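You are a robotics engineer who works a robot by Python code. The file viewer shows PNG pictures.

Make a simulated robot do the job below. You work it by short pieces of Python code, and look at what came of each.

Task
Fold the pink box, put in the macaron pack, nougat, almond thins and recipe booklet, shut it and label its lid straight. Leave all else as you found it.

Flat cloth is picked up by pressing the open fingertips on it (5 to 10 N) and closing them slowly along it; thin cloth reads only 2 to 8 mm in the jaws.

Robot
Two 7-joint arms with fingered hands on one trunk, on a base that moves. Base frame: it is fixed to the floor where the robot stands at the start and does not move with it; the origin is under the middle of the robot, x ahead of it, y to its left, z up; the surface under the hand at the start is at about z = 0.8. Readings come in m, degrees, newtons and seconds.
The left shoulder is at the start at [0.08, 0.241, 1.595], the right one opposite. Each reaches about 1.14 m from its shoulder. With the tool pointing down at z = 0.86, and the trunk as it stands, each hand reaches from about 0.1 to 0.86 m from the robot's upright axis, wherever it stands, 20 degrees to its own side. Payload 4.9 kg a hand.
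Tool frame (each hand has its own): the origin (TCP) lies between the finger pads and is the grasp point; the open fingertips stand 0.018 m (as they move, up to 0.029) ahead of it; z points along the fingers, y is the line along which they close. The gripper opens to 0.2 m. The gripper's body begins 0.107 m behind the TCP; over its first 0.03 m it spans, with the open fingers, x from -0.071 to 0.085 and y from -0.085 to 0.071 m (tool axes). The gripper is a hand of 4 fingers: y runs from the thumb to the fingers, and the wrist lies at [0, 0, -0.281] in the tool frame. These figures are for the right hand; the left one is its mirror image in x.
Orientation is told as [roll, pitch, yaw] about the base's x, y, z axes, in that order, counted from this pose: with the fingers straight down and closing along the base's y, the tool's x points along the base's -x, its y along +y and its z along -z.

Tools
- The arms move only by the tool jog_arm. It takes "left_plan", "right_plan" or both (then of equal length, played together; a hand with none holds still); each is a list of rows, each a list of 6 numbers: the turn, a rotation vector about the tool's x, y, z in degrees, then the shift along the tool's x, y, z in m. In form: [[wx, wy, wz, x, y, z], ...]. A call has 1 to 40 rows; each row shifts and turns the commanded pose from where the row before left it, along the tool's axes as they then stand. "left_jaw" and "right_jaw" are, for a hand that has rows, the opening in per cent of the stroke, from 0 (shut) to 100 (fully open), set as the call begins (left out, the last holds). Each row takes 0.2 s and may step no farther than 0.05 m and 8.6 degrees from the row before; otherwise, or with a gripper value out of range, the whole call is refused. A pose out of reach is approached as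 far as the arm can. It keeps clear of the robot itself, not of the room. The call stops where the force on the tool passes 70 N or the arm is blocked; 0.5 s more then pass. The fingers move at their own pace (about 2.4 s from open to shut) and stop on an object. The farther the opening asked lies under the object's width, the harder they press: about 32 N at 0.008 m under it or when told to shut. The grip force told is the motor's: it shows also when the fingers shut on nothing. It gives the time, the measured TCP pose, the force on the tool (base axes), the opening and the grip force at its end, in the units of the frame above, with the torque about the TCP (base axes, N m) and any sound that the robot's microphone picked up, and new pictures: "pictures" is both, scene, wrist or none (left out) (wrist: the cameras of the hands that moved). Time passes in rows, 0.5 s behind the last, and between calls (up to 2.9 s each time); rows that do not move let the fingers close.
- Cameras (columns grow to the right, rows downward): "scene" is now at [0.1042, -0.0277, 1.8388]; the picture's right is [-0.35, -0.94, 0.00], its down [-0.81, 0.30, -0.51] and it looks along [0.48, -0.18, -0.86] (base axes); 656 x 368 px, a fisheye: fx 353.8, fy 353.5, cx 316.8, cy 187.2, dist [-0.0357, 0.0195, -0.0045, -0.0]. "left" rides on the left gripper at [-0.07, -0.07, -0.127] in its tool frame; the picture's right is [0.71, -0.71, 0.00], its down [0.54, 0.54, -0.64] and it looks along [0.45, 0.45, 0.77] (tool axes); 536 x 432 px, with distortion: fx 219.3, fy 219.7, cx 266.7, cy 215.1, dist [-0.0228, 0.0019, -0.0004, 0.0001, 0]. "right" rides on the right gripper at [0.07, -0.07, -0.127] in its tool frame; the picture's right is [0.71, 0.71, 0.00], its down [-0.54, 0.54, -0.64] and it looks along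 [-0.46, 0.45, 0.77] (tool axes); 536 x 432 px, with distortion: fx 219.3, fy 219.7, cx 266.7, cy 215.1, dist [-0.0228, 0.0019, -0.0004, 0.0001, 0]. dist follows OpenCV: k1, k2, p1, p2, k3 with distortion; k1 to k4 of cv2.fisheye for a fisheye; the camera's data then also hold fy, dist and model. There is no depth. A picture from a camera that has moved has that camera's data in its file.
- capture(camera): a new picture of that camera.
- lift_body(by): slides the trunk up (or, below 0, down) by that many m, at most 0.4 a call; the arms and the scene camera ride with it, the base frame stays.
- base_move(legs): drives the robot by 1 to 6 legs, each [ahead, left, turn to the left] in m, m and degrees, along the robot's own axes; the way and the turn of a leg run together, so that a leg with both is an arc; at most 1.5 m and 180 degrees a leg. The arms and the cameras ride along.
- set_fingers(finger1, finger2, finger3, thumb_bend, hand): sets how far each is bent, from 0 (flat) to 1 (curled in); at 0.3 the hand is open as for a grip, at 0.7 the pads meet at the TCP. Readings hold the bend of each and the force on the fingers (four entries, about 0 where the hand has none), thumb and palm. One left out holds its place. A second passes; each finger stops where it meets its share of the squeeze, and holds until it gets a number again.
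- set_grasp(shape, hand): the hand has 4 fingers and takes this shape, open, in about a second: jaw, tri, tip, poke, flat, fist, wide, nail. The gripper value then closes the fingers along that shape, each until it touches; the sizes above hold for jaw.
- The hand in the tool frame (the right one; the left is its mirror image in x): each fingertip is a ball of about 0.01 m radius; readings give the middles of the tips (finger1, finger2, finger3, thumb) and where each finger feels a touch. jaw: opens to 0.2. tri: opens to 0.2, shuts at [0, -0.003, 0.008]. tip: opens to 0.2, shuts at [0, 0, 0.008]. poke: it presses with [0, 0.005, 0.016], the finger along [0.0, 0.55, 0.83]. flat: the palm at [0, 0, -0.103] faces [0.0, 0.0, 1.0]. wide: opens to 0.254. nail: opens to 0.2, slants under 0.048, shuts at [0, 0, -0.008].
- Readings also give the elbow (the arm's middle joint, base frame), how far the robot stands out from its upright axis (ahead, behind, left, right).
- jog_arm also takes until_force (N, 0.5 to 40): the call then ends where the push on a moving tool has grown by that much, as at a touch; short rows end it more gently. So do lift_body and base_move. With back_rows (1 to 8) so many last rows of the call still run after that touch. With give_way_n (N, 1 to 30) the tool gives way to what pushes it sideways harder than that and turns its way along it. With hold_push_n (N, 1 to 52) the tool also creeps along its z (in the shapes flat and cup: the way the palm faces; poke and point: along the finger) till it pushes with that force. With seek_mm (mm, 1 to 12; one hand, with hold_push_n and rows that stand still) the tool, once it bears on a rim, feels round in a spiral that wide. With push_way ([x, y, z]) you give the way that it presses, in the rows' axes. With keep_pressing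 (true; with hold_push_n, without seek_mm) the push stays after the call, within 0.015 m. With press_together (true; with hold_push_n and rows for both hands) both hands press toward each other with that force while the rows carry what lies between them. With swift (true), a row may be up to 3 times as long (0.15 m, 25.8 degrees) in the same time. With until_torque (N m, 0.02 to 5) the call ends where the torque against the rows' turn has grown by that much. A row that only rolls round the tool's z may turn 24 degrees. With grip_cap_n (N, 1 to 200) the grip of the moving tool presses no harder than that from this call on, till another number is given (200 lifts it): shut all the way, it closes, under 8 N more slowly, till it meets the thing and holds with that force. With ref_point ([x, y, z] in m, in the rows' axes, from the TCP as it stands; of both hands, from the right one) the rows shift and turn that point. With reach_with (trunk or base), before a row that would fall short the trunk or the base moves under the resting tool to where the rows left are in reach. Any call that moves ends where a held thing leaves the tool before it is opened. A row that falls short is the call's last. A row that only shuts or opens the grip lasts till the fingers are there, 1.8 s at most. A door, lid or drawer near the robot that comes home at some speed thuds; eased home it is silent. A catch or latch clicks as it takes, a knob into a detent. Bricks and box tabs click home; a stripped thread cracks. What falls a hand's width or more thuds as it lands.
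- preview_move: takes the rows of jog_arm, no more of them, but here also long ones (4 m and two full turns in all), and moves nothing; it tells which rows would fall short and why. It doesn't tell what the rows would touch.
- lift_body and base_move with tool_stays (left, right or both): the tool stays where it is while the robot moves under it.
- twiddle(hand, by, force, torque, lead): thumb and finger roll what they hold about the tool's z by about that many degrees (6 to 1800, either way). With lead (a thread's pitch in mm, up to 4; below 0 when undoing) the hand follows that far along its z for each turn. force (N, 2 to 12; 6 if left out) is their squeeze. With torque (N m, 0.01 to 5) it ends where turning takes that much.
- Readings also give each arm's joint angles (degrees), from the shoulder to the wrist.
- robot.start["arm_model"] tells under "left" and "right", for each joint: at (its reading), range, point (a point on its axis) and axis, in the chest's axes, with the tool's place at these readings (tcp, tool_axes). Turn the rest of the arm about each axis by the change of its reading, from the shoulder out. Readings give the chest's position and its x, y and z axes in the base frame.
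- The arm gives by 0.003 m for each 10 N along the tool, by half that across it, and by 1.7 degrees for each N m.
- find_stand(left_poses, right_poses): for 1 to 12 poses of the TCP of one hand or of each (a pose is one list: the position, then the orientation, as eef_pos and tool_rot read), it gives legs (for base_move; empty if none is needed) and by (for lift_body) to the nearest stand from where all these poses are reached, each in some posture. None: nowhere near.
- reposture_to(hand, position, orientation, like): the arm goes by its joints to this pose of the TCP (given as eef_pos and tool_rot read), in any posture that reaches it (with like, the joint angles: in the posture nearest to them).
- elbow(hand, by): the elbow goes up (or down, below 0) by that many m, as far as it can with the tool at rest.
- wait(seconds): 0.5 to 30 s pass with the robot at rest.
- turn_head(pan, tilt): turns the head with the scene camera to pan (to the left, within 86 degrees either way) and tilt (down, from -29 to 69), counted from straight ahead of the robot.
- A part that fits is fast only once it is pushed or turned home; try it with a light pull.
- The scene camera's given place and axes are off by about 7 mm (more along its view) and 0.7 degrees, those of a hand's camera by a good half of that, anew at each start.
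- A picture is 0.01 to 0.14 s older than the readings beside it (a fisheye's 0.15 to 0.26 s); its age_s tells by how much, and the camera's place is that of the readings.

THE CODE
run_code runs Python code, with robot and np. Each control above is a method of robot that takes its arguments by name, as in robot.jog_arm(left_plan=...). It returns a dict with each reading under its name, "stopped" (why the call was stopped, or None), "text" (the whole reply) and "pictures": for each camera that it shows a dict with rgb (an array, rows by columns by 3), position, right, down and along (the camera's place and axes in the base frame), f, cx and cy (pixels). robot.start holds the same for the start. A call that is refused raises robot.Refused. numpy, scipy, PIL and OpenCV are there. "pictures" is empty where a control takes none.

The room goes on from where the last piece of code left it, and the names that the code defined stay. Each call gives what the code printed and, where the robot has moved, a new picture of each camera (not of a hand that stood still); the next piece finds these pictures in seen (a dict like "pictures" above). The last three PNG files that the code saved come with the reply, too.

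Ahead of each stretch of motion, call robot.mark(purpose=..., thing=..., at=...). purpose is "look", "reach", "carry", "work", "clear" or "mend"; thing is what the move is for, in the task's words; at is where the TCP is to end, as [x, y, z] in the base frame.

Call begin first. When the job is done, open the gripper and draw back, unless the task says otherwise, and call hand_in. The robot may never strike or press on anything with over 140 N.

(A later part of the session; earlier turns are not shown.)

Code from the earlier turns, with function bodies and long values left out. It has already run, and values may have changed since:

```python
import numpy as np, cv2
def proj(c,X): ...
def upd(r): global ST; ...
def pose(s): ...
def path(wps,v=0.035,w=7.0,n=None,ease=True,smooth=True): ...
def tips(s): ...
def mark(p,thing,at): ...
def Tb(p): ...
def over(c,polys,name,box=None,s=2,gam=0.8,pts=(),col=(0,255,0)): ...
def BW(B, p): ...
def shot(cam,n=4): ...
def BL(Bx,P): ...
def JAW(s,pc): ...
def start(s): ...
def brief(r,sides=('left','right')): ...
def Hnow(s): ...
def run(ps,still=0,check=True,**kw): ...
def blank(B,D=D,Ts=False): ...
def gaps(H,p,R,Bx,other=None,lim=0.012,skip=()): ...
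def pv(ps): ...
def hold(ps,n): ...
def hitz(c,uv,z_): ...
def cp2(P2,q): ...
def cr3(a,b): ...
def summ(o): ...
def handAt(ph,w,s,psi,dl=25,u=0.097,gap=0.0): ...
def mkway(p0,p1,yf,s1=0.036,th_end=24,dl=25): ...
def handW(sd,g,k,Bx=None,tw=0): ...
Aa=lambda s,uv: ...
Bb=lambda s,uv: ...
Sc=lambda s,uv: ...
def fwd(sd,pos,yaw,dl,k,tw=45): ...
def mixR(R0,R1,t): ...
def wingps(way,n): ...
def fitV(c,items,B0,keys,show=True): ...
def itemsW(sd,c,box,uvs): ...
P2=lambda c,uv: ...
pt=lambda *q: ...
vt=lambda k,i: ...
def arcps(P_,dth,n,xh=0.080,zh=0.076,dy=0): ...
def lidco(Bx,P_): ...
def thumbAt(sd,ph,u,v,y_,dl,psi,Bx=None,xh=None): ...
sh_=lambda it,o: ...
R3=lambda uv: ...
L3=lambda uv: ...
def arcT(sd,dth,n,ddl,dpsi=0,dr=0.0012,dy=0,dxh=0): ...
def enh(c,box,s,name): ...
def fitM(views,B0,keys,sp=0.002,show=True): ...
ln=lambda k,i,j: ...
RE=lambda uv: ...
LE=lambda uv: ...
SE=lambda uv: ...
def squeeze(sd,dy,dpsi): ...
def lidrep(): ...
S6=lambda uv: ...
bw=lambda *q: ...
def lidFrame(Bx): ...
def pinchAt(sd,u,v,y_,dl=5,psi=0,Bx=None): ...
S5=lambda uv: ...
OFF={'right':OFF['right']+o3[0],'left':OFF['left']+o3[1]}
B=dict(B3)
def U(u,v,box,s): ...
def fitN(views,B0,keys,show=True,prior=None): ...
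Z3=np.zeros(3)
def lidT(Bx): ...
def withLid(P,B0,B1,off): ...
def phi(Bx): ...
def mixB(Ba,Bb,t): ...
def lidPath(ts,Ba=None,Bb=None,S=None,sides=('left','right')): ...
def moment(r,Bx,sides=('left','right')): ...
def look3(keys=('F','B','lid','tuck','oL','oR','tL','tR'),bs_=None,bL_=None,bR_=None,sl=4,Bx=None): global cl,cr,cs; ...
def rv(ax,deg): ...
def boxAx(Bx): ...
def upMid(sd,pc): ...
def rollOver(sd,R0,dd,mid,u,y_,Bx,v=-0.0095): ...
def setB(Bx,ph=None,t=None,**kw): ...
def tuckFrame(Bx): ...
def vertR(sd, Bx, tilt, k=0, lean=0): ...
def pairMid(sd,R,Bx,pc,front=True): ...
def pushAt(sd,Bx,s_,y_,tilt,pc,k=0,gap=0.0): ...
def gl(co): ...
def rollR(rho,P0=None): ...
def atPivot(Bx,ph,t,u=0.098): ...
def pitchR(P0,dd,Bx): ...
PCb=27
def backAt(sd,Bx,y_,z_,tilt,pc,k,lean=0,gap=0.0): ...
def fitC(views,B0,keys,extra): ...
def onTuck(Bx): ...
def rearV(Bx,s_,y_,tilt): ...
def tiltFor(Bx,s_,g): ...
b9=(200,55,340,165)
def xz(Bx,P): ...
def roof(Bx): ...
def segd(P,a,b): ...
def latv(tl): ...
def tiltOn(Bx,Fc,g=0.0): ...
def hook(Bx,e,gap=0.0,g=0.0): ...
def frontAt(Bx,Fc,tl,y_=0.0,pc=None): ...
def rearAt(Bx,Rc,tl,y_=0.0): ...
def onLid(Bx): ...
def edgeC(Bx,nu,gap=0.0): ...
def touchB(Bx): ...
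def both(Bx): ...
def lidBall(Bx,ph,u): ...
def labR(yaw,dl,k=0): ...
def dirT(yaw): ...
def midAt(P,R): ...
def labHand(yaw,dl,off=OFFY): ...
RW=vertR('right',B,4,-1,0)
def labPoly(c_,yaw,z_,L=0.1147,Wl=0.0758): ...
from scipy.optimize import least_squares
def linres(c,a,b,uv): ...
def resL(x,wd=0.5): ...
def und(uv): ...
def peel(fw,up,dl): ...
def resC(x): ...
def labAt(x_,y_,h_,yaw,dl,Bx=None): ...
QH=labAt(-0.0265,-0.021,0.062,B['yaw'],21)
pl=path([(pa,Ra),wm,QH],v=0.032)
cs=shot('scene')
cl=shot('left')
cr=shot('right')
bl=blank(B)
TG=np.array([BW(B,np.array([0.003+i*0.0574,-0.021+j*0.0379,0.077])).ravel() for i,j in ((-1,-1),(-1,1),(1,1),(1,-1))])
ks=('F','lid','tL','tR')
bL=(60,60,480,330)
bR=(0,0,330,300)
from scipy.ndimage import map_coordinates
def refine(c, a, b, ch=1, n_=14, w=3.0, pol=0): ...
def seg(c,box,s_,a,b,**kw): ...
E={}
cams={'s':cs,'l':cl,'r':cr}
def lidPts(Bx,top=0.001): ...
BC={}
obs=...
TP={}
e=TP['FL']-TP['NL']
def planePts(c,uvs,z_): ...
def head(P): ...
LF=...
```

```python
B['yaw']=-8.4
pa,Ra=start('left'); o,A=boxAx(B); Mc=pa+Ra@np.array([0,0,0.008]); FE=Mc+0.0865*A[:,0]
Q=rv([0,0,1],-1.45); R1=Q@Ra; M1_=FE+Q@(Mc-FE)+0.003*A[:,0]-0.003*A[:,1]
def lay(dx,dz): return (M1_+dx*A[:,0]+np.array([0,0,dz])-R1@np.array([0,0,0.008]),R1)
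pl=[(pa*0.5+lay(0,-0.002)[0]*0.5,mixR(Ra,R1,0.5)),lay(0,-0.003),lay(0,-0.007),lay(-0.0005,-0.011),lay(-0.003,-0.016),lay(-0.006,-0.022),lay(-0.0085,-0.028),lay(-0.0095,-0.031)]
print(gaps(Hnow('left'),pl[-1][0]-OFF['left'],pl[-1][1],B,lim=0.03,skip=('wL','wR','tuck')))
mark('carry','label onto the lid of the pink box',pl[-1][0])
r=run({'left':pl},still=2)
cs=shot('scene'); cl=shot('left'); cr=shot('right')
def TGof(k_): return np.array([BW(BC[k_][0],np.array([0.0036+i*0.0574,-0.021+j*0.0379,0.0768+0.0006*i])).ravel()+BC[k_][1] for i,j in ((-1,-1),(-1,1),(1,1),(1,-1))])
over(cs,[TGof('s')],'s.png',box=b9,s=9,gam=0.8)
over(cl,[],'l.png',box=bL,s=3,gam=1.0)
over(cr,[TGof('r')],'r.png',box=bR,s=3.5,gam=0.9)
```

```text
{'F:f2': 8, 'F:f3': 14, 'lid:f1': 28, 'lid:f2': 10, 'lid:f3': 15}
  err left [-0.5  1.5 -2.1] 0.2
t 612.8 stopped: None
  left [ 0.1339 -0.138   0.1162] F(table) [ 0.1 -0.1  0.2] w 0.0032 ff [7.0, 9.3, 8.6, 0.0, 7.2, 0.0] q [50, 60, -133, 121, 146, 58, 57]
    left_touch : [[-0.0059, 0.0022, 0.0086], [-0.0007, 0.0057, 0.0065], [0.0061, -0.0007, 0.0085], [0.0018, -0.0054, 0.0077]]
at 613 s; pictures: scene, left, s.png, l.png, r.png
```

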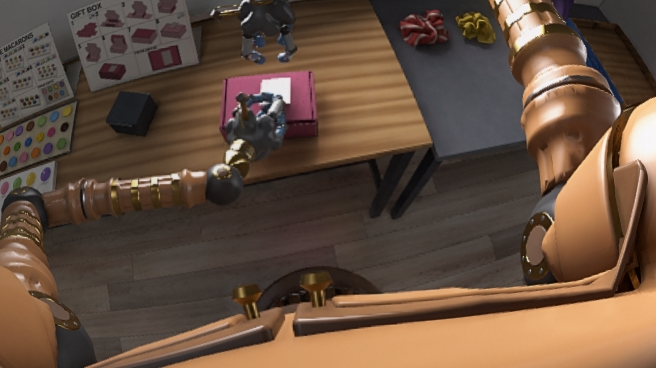

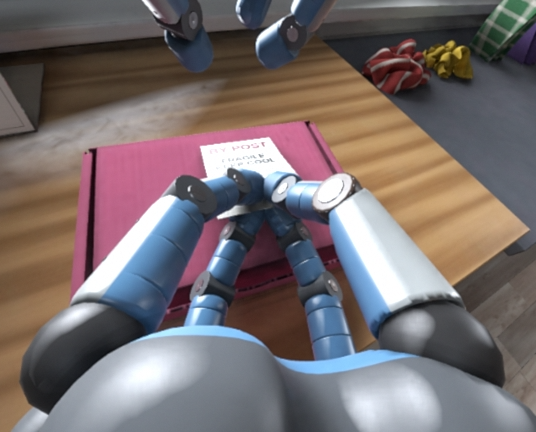

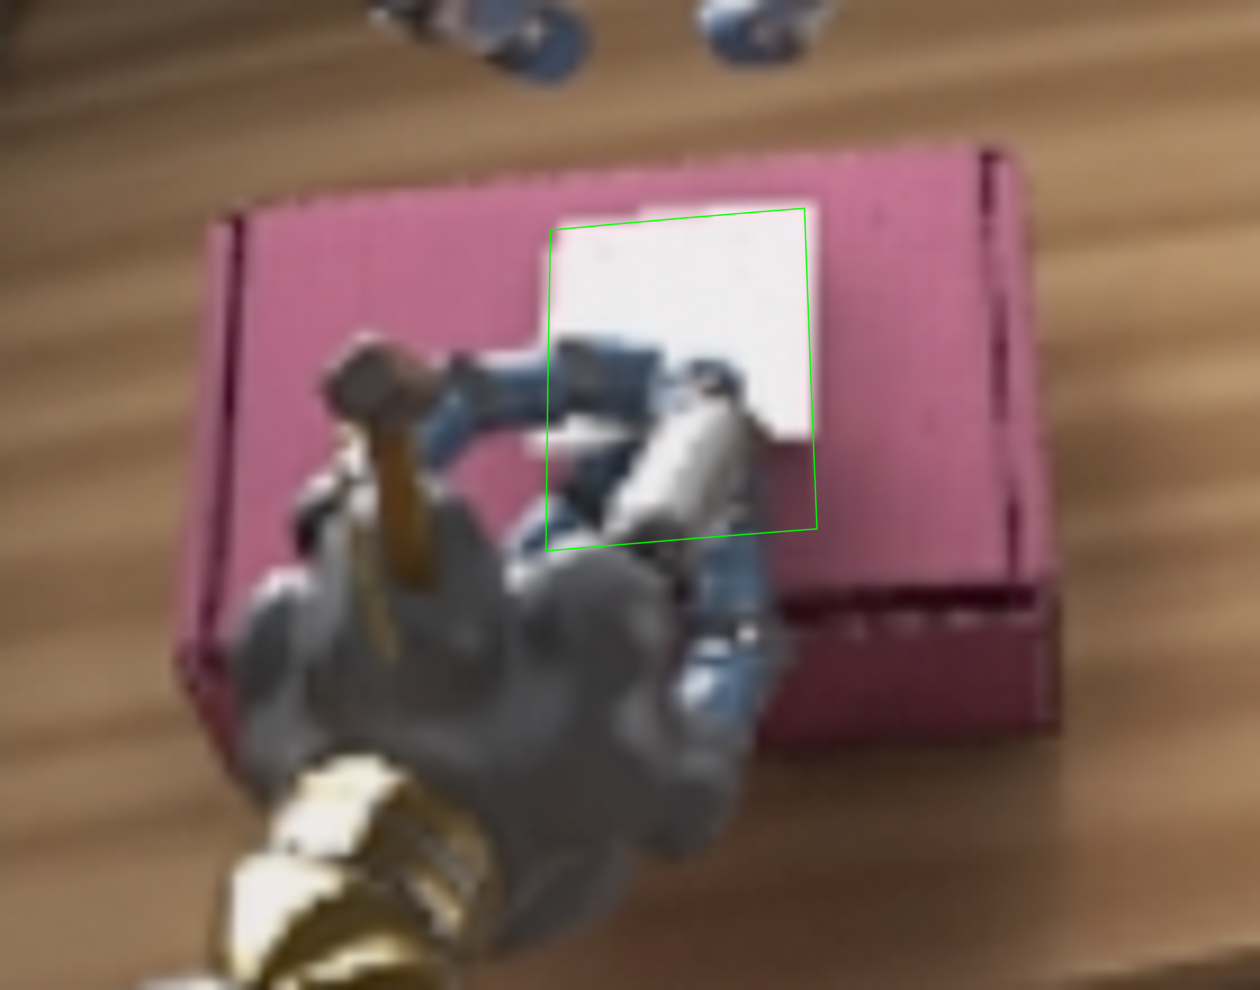

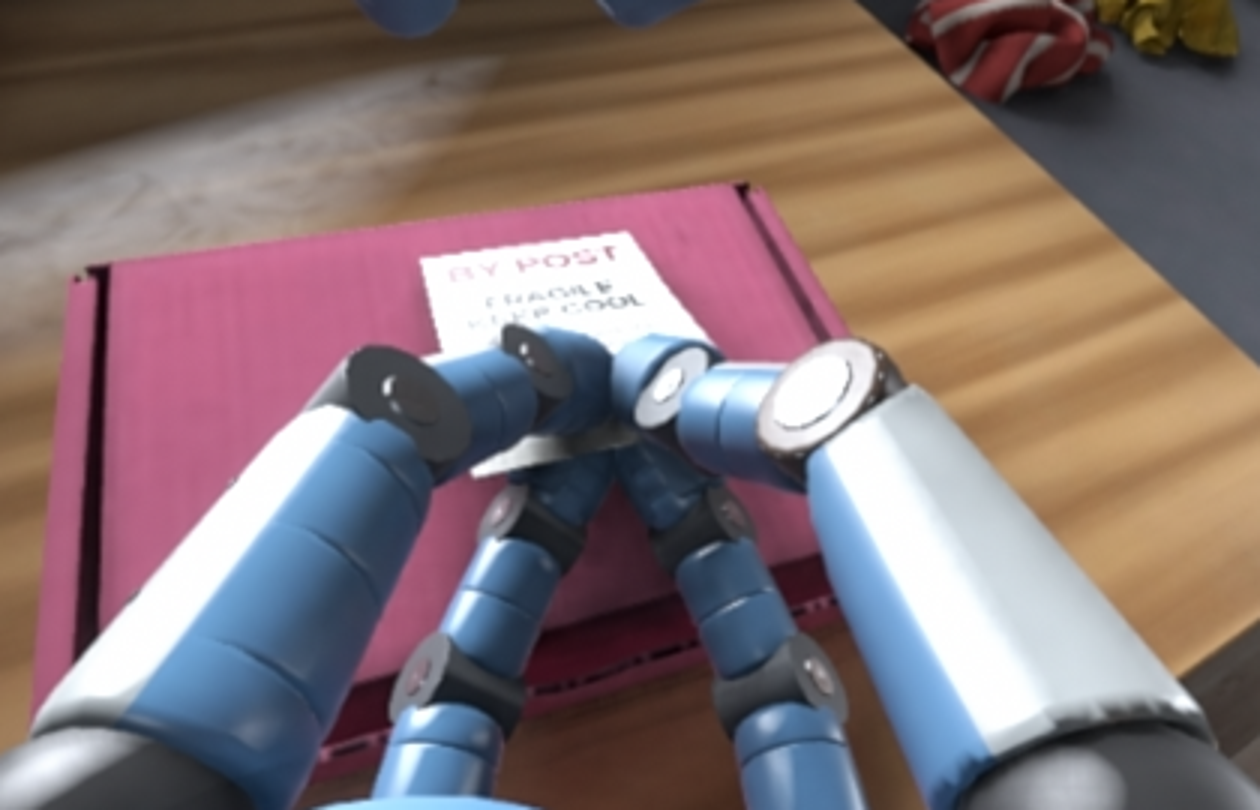

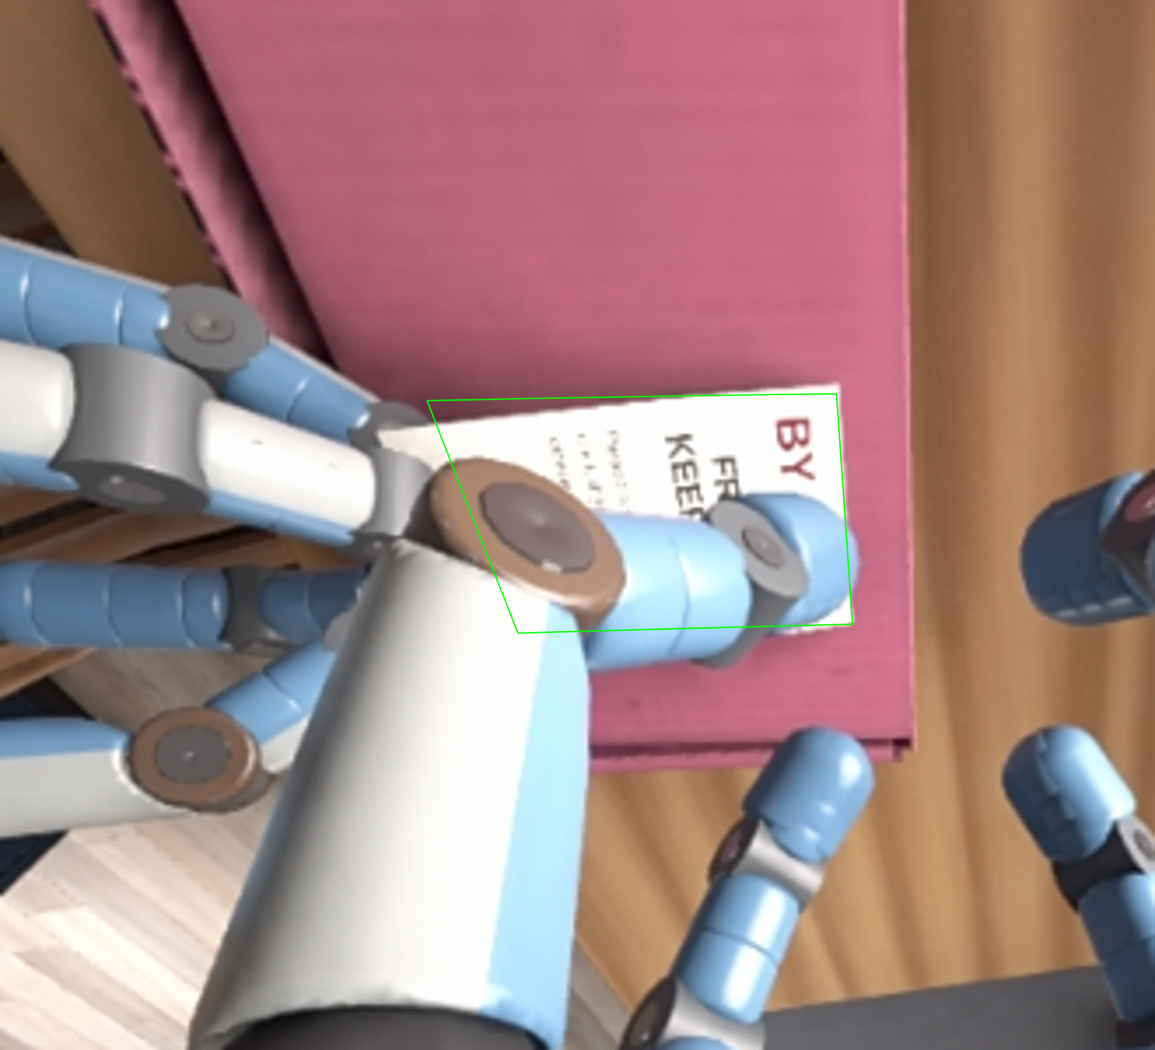

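```python
import inspect
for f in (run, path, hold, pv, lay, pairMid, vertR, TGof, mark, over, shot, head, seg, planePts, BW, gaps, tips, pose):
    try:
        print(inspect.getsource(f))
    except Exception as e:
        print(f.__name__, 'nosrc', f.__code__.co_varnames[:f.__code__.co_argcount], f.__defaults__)
print(B, BC, OFF, PCb, JAW)
print(b9,bL,bR)
cs=shot('scene'); cl=shot('left'); cr=shot('right')
```

```text
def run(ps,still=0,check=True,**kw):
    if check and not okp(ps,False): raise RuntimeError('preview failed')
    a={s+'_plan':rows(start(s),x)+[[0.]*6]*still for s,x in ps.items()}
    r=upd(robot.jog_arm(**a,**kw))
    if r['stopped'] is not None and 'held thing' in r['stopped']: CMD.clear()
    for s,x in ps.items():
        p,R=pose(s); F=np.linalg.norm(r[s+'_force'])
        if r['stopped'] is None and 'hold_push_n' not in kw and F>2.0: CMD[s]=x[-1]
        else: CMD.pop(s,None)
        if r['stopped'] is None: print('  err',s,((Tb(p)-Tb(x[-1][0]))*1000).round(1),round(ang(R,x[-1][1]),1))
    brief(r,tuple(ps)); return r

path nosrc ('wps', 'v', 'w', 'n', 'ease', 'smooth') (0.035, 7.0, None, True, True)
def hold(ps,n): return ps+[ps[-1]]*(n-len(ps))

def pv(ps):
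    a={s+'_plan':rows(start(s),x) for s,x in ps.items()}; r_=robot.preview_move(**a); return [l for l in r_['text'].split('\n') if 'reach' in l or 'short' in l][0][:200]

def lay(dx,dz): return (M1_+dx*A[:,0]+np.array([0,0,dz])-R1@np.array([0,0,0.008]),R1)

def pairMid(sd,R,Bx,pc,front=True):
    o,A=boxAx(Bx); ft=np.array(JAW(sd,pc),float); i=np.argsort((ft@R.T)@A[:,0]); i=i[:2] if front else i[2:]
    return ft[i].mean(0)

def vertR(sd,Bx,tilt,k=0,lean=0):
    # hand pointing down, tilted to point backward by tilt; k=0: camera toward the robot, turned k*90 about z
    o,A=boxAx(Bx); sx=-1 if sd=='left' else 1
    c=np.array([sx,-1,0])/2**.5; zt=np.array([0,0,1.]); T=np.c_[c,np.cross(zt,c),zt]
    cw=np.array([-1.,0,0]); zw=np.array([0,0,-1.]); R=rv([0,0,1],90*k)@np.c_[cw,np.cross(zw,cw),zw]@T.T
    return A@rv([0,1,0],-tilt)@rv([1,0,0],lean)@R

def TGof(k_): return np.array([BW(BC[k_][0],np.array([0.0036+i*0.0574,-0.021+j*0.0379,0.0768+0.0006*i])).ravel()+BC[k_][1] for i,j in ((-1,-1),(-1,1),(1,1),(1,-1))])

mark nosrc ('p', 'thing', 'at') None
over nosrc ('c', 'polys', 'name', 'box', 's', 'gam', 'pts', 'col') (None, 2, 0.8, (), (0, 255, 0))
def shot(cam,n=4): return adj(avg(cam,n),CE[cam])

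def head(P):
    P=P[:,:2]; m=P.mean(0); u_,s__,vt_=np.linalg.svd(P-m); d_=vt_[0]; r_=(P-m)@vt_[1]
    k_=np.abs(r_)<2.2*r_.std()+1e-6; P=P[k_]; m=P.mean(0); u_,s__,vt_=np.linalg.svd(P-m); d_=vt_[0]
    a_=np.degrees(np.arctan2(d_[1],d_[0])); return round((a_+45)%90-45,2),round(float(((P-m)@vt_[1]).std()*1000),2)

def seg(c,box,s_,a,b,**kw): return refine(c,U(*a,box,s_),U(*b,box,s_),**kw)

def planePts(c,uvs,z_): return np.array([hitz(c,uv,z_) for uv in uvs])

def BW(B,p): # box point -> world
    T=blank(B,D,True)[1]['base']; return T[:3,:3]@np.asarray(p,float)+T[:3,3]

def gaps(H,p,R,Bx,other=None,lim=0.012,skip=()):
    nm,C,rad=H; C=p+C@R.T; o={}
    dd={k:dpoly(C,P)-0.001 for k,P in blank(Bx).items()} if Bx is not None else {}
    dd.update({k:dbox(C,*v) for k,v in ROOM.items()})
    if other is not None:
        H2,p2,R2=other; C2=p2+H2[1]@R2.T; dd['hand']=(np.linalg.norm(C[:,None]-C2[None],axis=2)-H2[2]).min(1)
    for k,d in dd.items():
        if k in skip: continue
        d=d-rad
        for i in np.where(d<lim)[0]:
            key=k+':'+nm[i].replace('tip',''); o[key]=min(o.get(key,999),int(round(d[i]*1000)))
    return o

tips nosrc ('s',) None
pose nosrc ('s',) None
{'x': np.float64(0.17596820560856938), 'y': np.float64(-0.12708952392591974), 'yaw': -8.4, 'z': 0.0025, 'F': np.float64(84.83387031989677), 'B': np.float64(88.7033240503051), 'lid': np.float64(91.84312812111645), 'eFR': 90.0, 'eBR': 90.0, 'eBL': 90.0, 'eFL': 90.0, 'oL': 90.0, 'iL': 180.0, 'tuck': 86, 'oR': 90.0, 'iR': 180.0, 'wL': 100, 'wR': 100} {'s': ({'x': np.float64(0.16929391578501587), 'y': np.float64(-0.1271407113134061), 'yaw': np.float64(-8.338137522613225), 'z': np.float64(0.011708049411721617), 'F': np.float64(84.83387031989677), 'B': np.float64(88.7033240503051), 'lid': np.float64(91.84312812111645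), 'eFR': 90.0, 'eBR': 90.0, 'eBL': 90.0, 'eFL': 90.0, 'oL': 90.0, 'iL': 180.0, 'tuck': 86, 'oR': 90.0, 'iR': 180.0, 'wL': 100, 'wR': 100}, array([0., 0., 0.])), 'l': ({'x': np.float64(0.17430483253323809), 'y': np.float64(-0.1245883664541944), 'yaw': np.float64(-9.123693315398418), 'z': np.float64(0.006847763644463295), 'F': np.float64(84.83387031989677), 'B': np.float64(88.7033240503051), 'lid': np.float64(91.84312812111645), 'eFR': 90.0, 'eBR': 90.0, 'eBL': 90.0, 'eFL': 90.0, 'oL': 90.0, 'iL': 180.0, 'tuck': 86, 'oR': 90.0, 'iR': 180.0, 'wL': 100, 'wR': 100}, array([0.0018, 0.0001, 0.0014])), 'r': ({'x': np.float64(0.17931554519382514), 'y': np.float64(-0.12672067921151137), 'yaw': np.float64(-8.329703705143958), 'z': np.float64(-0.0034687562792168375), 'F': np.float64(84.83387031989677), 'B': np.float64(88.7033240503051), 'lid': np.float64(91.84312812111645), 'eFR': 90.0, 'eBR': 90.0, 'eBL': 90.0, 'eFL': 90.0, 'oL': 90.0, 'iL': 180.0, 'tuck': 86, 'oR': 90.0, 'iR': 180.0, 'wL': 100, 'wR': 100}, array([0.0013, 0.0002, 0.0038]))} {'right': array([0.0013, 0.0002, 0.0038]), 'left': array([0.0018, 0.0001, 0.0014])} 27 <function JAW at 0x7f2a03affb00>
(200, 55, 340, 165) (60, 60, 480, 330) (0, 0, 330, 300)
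at 613 s; pictures: none, as the robot has not moved
```

```python
print(over(cs,[TGof('s')],'a.png',b9,9))
print(over(cr,[TGof('r')],'b.png',bR,3))
print(over(cl,[TGof('l')],'c.png',bL,3))
print(Tb(pose('left')[0]),Tb(pose('right')[0]))
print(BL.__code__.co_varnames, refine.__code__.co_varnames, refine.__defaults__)
```

```text
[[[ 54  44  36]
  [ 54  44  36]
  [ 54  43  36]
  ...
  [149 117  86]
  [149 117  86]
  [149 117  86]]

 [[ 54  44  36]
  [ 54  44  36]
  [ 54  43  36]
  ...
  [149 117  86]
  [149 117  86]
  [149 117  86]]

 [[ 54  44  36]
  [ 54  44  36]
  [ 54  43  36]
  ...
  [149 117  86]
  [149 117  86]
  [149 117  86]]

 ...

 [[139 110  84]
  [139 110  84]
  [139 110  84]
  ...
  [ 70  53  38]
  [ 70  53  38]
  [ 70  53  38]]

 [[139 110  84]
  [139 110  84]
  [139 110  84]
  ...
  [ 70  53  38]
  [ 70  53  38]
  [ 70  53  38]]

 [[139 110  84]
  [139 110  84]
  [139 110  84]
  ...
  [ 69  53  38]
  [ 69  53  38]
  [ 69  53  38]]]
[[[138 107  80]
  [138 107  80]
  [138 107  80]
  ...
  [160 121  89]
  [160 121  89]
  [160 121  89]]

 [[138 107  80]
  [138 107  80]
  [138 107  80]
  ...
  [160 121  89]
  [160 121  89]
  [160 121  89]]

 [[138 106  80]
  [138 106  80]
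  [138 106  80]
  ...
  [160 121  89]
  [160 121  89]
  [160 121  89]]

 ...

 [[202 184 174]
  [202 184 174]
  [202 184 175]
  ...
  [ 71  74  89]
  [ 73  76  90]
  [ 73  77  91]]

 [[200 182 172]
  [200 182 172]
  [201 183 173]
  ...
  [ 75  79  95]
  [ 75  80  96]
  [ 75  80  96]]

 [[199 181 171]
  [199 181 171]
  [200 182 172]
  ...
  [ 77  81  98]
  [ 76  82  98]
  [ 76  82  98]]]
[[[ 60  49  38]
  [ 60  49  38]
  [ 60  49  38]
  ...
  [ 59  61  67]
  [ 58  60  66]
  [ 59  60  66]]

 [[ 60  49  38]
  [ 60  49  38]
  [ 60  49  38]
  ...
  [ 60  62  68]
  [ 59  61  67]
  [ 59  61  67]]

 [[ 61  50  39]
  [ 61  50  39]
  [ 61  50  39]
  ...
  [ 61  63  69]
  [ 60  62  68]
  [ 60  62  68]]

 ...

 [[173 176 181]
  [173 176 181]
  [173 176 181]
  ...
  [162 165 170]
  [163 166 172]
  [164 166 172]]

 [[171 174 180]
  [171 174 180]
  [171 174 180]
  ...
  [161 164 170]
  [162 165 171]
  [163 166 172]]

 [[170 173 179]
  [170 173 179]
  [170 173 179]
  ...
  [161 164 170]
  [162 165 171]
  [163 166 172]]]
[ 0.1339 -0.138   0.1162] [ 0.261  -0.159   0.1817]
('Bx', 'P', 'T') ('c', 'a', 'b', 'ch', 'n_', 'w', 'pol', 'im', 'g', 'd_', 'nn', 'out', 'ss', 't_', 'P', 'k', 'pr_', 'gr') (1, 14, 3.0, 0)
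at 613 s; pictures: a.png, b.png, c.png
```

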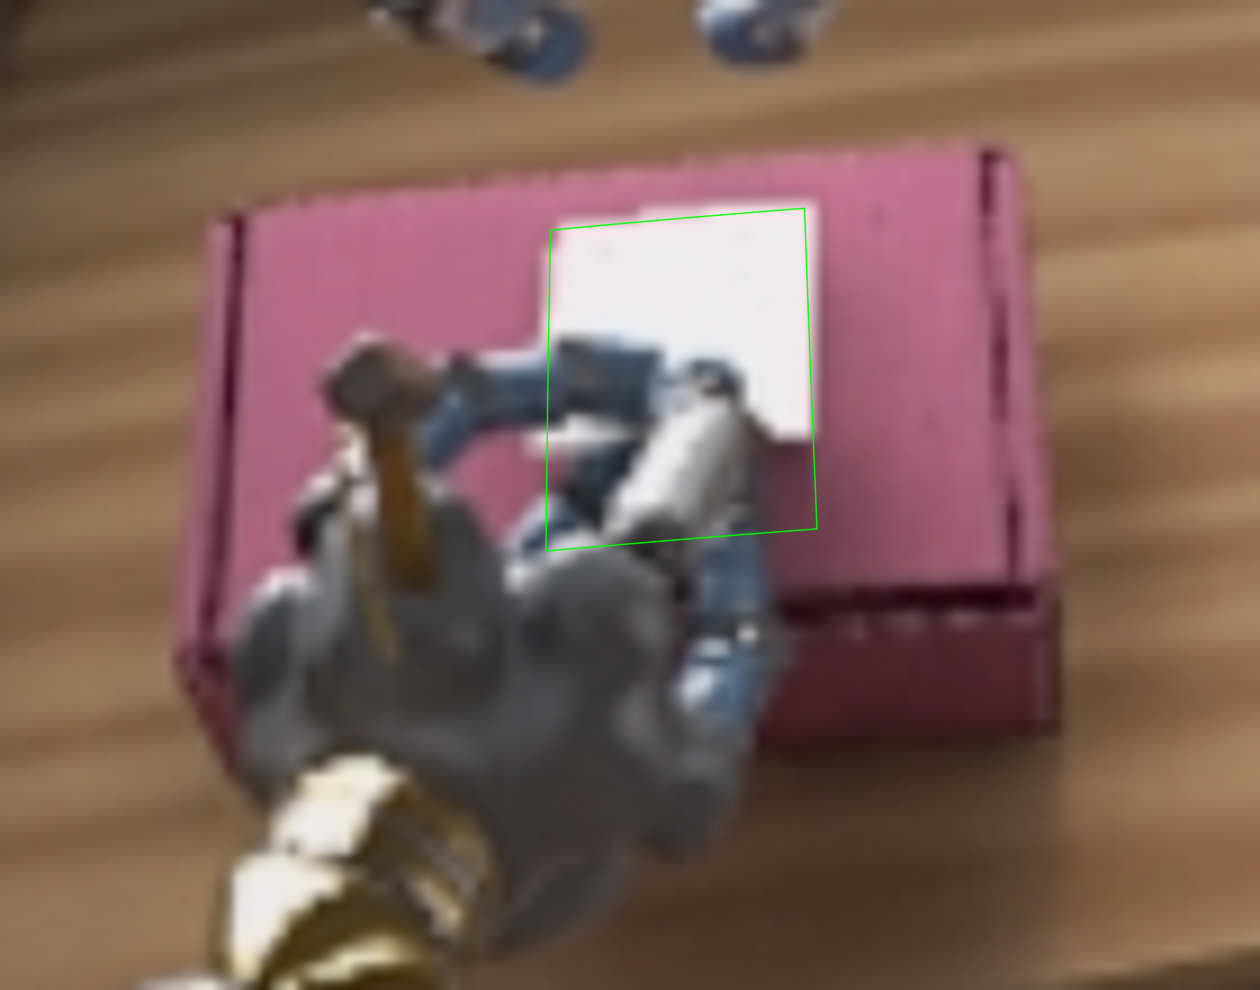

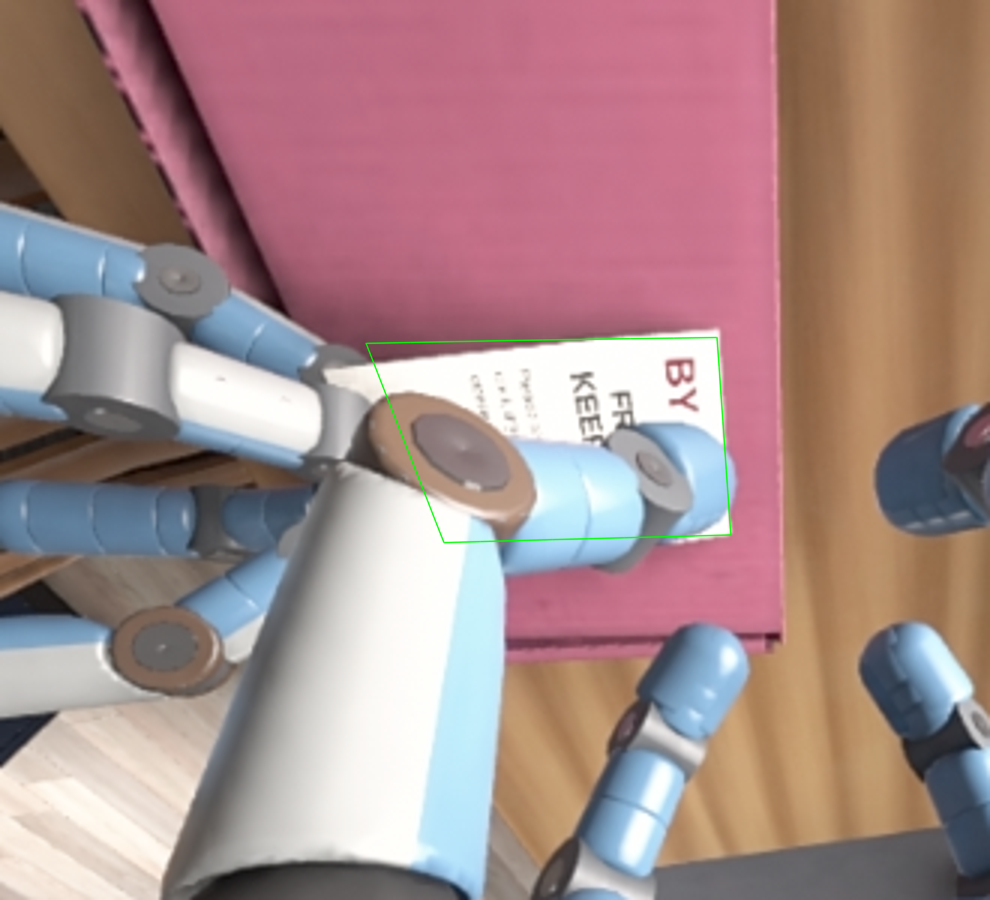

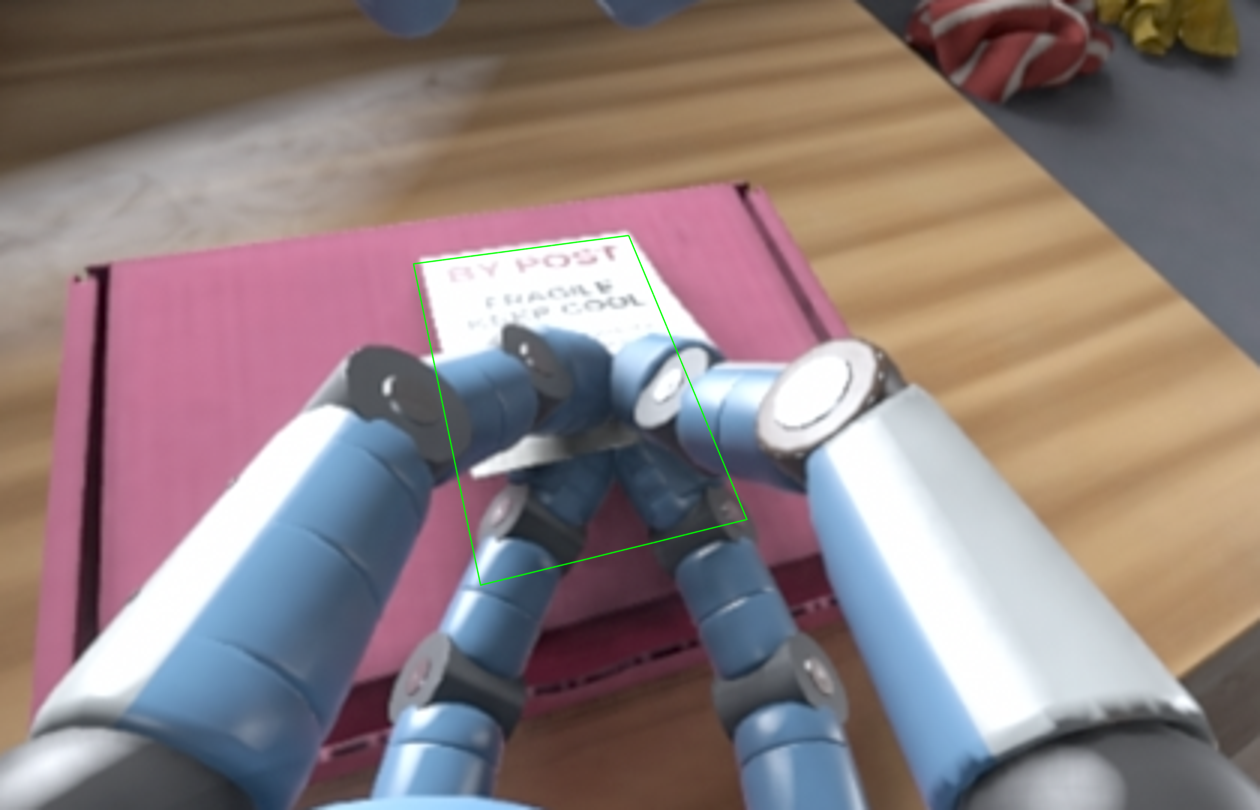

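```python
def hd(c,box,s_,a,b,z_,**kw):
    uv=seg(c,box,s_,a,b,**kw); P=planePts(c,uv,z_); return head(P),P.mean(0).round(4)
for z_ in (0.080,0.086):
    print('z',z_)
    print(' L lid far',hd(cl,bL,3,(150,256),(720,186),z_,ch=1))
    print(' L lid far R',hd(cl,bL,3,(400,225),(660,193),z_,ch=1))
    print(' L label far',hd(cl,bL,3,(428,257),(618,233),z_,ch=1))
    print(' L label left',hd(cl,bL,3,(421,268),(440,340),z_,ch=1))
    print(' L label right',hd(cl,bL,3,(634,240),(690,318),z_,ch=1))
for z_ in (0.074,0.080):
    print('z',z_)
    print(' R lid far',hd(cr,bR,3,(775,20),(782,610),z_,ch=2))
    print(' R label far',hd(cr,bR,3,(720,338),(725,440),z_,ch=1))
    print(' R label side',hd(cr,bR,3,(710,331),(600,337),z_,ch=1))
z_=0.088
print(' S lid far',hd(cs,b9,9,(280,203),(960,148),z_,ch=2))
print(' S label far',hd(cs,b9,9,(565,222),(805,200),z_,ch=1))
print(' S label right',hd(cs,b9,9,(817,215),(815,330),z_,ch=1))
print(' S label left',hd(cs,b9,9,(550,235),(543,325),z_,ch=1))
```

```text
z 0.08
 L lid far ((np.float64(-8.08), 0.87), array([ 0.2647, -0.136 ,  0.08  ]))
 L lid far R ((np.float64(-6.77), 0.87), array([ 0.26  , -0.1683,  0.08  ]))
 L label far ((np.float64(-9.22), 0.2), array([ 0.2422, -0.1579,  0.08  ]))
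 L label left ((np.float64(-8.24), 0.07), array([ 0.2268, -0.1178,  0.08  ]))
 L label right ((np.float64(2.86), 0.27), array([ 0.2097, -0.1979,  0.08  ]))
z 0.086
 L lid far ((np.float64(-8.08), 0.84), array([ 0.2578, -0.1344,  0.086 ]))
 L lid far R ((np.float64(-6.77), 0.84), array([ 0.2532, -0.1656,  0.086 ]))
 L label far ((np.float64(-9.22), 0.19), array([ 0.2361, -0.1556,  0.086 ]))
 L label left ((np.float64(-8.24), 0.07), array([ 0.2212, -0.1169,  0.086 ]))
 L label right ((np.float64(2.86), 0.26), array([ 0.2047, -0.1942,  0.086 ]))
z 0.074
 R lid far ((np.float64(-8.03), 0.2), array([ 0.2639, -0.1257,  0.074 ]))
 R label far ((np.float64(-9.2), 0.14), array([ 0.2409, -0.1376,  0.074 ]))
 R label side ((np.float64(-4.8), 0.13), array([ 0.2226, -0.1154,  0.074 ]))
z 0.08
 R lid far ((np.float64(-8.03), 0.2), array([ 0.2639, -0.124 ,  0.08  ]))
 R label far ((np.float64(-9.2), 0.14), array([ 0.2415, -0.1355,  0.08  ]))
 R label side ((np.float64(-4.8), 0.13), array([ 0.2237, -0.114 ,  0.08  ]))
 S lid far ((np.float64(-7.7), 0.61), array([ 0.2525, -0.1425,  0.088 ]))
 S label far ((np.float64(-7.6), 0.72), array([ 0.231 , -0.1597,  0.088 ]))
 S label right ((np.float64(-10.6), 0.03), array([ 0.1981, -0.1932,  0.088 ]))
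 S label left ((np.float64(-15.22), 0.49), array([ 0.2152, -0.116 ,  0.088 ]))
at 613 s; pictures: none, as the robot has not moved
```

```python
def rp(x,y,z,R=None,pc=None):
    R=RW if R is None else R; pc=PCb if pc is None else pc
    return (BW(B,[x,y,z]).ravel()+OFF['right']-R@pairMid('right',R,B,pc),R)
pl,Rl=pose('left')
Hl=Hnow('left'); Hr=Hnow('right')
for z in (0.165,0.12,0.10,0.089):
    p_,R_=rp(0.049,-0.021,z)
    print(z,Tb(p_).round(4),gaps(Hr,p_,R_,B,(Hl,pl,Rl),0.03))
print(BL(B,tips('right')).round(4))
print(BL(B,tips('left')).round(4))
print(robot.jog_arm.__doc__)
print(last['text'] if 'last' in globals() else None)
```

```text
0.165 [ 0.2479 -0.158   0.1826] {}
0.12 [ 0.2479 -0.158   0.1376] {}
0.1 [ 0.2479 -0.158   0.1176] {'B:f1': 24, 'B:f2': 25, 'B:f3': 28, 'B:th': 29, 'lid:f1': 24, 'lid:f2': 25, 'lid:f3': 15, 'lid:th': 15}
0.089 [ 0.2479 -0.158   0.1066] {'B:f1': 16, 'B:f2': 16, 'B:f3': 22, 'B:th': 22, 'lid:f1': 16, 'lid:f2': 16, 'lid:f3': 4, 'lid:th': 4}
[[ 0.1157  0.0079  0.1709]
 [ 0.1147 -0.0449  0.1717]
 [ 0.0637 -0.0463  0.1684]
 [ 0.0629  0.007   0.1682]]
[[-0.0273 -0.0121  0.1161]
 [-0.0322 -0.0123  0.1007]
 [-0.0387 -0.0271  0.1029]
 [-0.0317 -0.0274  0.1179]]
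None
None
at 613 s; pictures: none, as the robot has not moved
```

```python
pt=rp(0.049,-0.021,0.089)
mark('work','label on the lid',pt[0])
p0,R_=start('right')
zs=list(np.arange(0.160,0.0995,-0.005))+list(np.arange(0.0975,0.080,-0.0025))
ps=[]
for z in zs:
    f=min(1,(0.165-z)/0.05); f=f*f*(3-2*f)
    ps.append(rp(0.06+(0.049-0.06)*f,-0.022+0.001*f,z))
print(len(ps))
r=run({'right':ps},until_force=3,pictures='both')
print(BL(B,tips('right')).round(4)); print(r['text'][-1500:])
```

```text
21
t 617.6 stopped: stopped in row 21 (right hand): the force on the tool changed by as much as was asked; the commanded pose now lies on the row's line, as far along as the tool got
  right [ 0.2482 -0.1593  0.1026] F(table) [0.2 0.6 0.4] w 0.0541 ff [0.0, 0.0, 0.0, 0.1, 0.1, 0.1] q [20, 85, -112, 85, 82, -67, 121]
    left_touch : [[-0.0061, 0.0021, 0.0083], [0.0001, 0.0053, 0.0076], None, [0.0007, -0.0053, 0.0081]]
[[ 0.1031  0.0057  0.0918]
 [ 0.1021 -0.0471  0.0926]
 [ 0.051  -0.0485  0.0893]
 [ 0.0502  0.0049  0.0891]]
: 0.0035
left_finger_force: 7.3
left_shape: jaw
left_bend: [0.69, 0.7, 0.7, 0.69]
left_finger forces: [6.7, 9.2, 0.0, 0.0, 6.5, 0.0]
left_fingertips: [[-0.0108, 0.0014, 0.008], [-0.0007, 0.0111, 0.0081], [0.0115, 0.0, 0.0076], [-0.0002, -0.0116, 0.0087]]
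left_touch: [[-0.0061, 0.0021, 0.0083], [0.0001, 0.0053, 0.0076], -, [0.0007, -0.0053, 0.0081]]
left_joint angles: [50.5, 60.4, -133.1, 121.0, 145.7, 58.2, 57.2]
left_elbow: [0.3596, 0.3968, 1.1497]
right_eef_pos: [0.6254, -0.2067, 0.9026]
right_tool_rot: [3.0, 2.8, -154.4]
right_force: [0.3, 0.5, 0.4]
right_torque: [-0.01, 0.01, -0.02]
right_grip_width: 0.0541
right_finger_force: 0.1
right_shape: jaw
right_bend: [0.59, 0.6, 0.59, 0.59]
right_finger forces: [0.0, 0.0, 0.0, 0.1, 0.1, 0.1]
right_fingertips: [[0.0377, 0.0, 0.0087], [-0.0007, 0.0362, 0.0079], [-0.0374, 0.0005, 0.0075], [0.0002, -0.0373, 0.0076]]
right_joint angles: [19.9, 85.2, -111.8, 85.2, 82.2, -66.9, 121.3]
right_elbow: [0.3462, -0.4856, 1.3447]
right joints allow a turn about the tool's z of: [50.0, -290.0]
trunk travel left (down, up): [-0.414, 0.426]
robot x, y, heading: [-0.0794, -0.0327, -11.9]
stands out: [0.798, 0.3, 0.591, 0.442]
chest position: [-0.0709, -0.0345, 1.3967]
chest axes: [[0.9785, -0.2063, -0.0047], [0.2063, 0.9785, -0.0006], [0.0048, -0.0004, 1.0]]
head pan, tilt: [-11.9, 68.8]
stopped in row 21 (right hand): the force on the tool changed by as much as was asked; the commanded pose now lies on the row's line, as far along as the tool got
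at 618 s; pictures: scene, right
```

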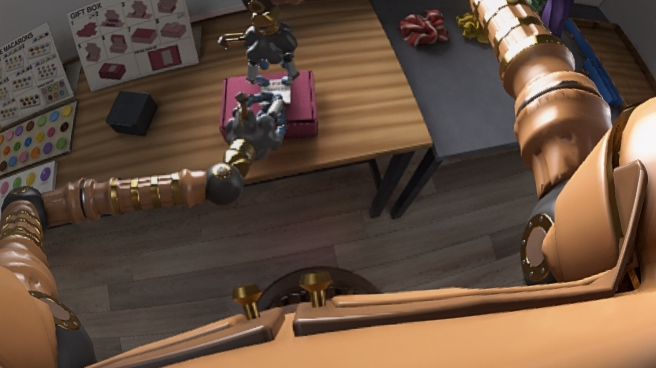

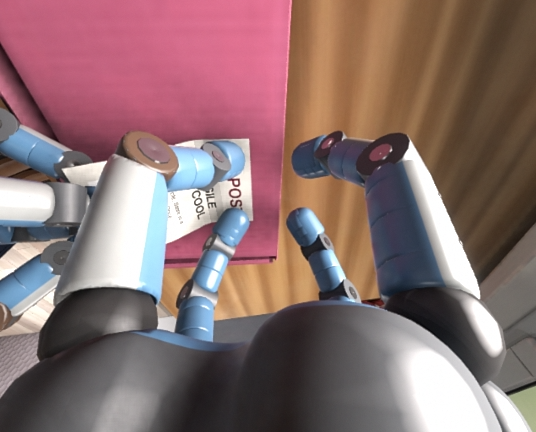

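```python
mark('work','label on the lid',pose('right')[0])
r=upd(robot.jog_arm(right_plan=[[0.]*6]*4,hold_push_n=6,keep_pressing=True))
brief(r,('left','right'))
print(BL(B,tips('right')).round(4))
cs=shot('scene'); cl=shot('left'); cr=shot('right')
_=over(cs,[TGof('s')],'a.png',b9,9)
_=over(cr,[TGof('r')],'b.png',(0,60,330,300),3)
_=over(cl,[TGof('l')],'c.png',bL,3)
```

```text
t 618.6 stopped: None
  left [ 0.1339 -0.1381  0.1162] F(table) [ 0.8 -0.2 -1. ] w 0.0034 ff [6.4, 9.2, 0.1, 0.1, 6.8, 0.0] q [50, 60, -133, 121, 146, 58, 57]
  right [ 0.2467 -0.1583  0.1015] F(table) [-0.8  0.   4. ] w 0.0546 ff [0.1, 0.1, 3.0, 0.0, 3.6, 0.0] q [20, 85, -112, 85, 82, -67, 121]
    left_touch : [[-0.0059, 0.0022, 0.0083], [-0.0001, 0.0058, 0.0081], None, [0.0024, -0.0049, 0.0085]]
    right_still pressing with : 6
    right_touch : [None, None, [-0.0355, -0.0059, 0.0183], [-0.0059, -0.0389, 0.0194]]
[[ 0.1014  0.0064  0.0906]
 [ 0.1004 -0.0463  0.0912]
 [ 0.0493 -0.0476  0.0883]
 [ 0.0485  0.0057  0.0882]]
at 619 s; pictures: scene, a.png, b.png, c.png
```

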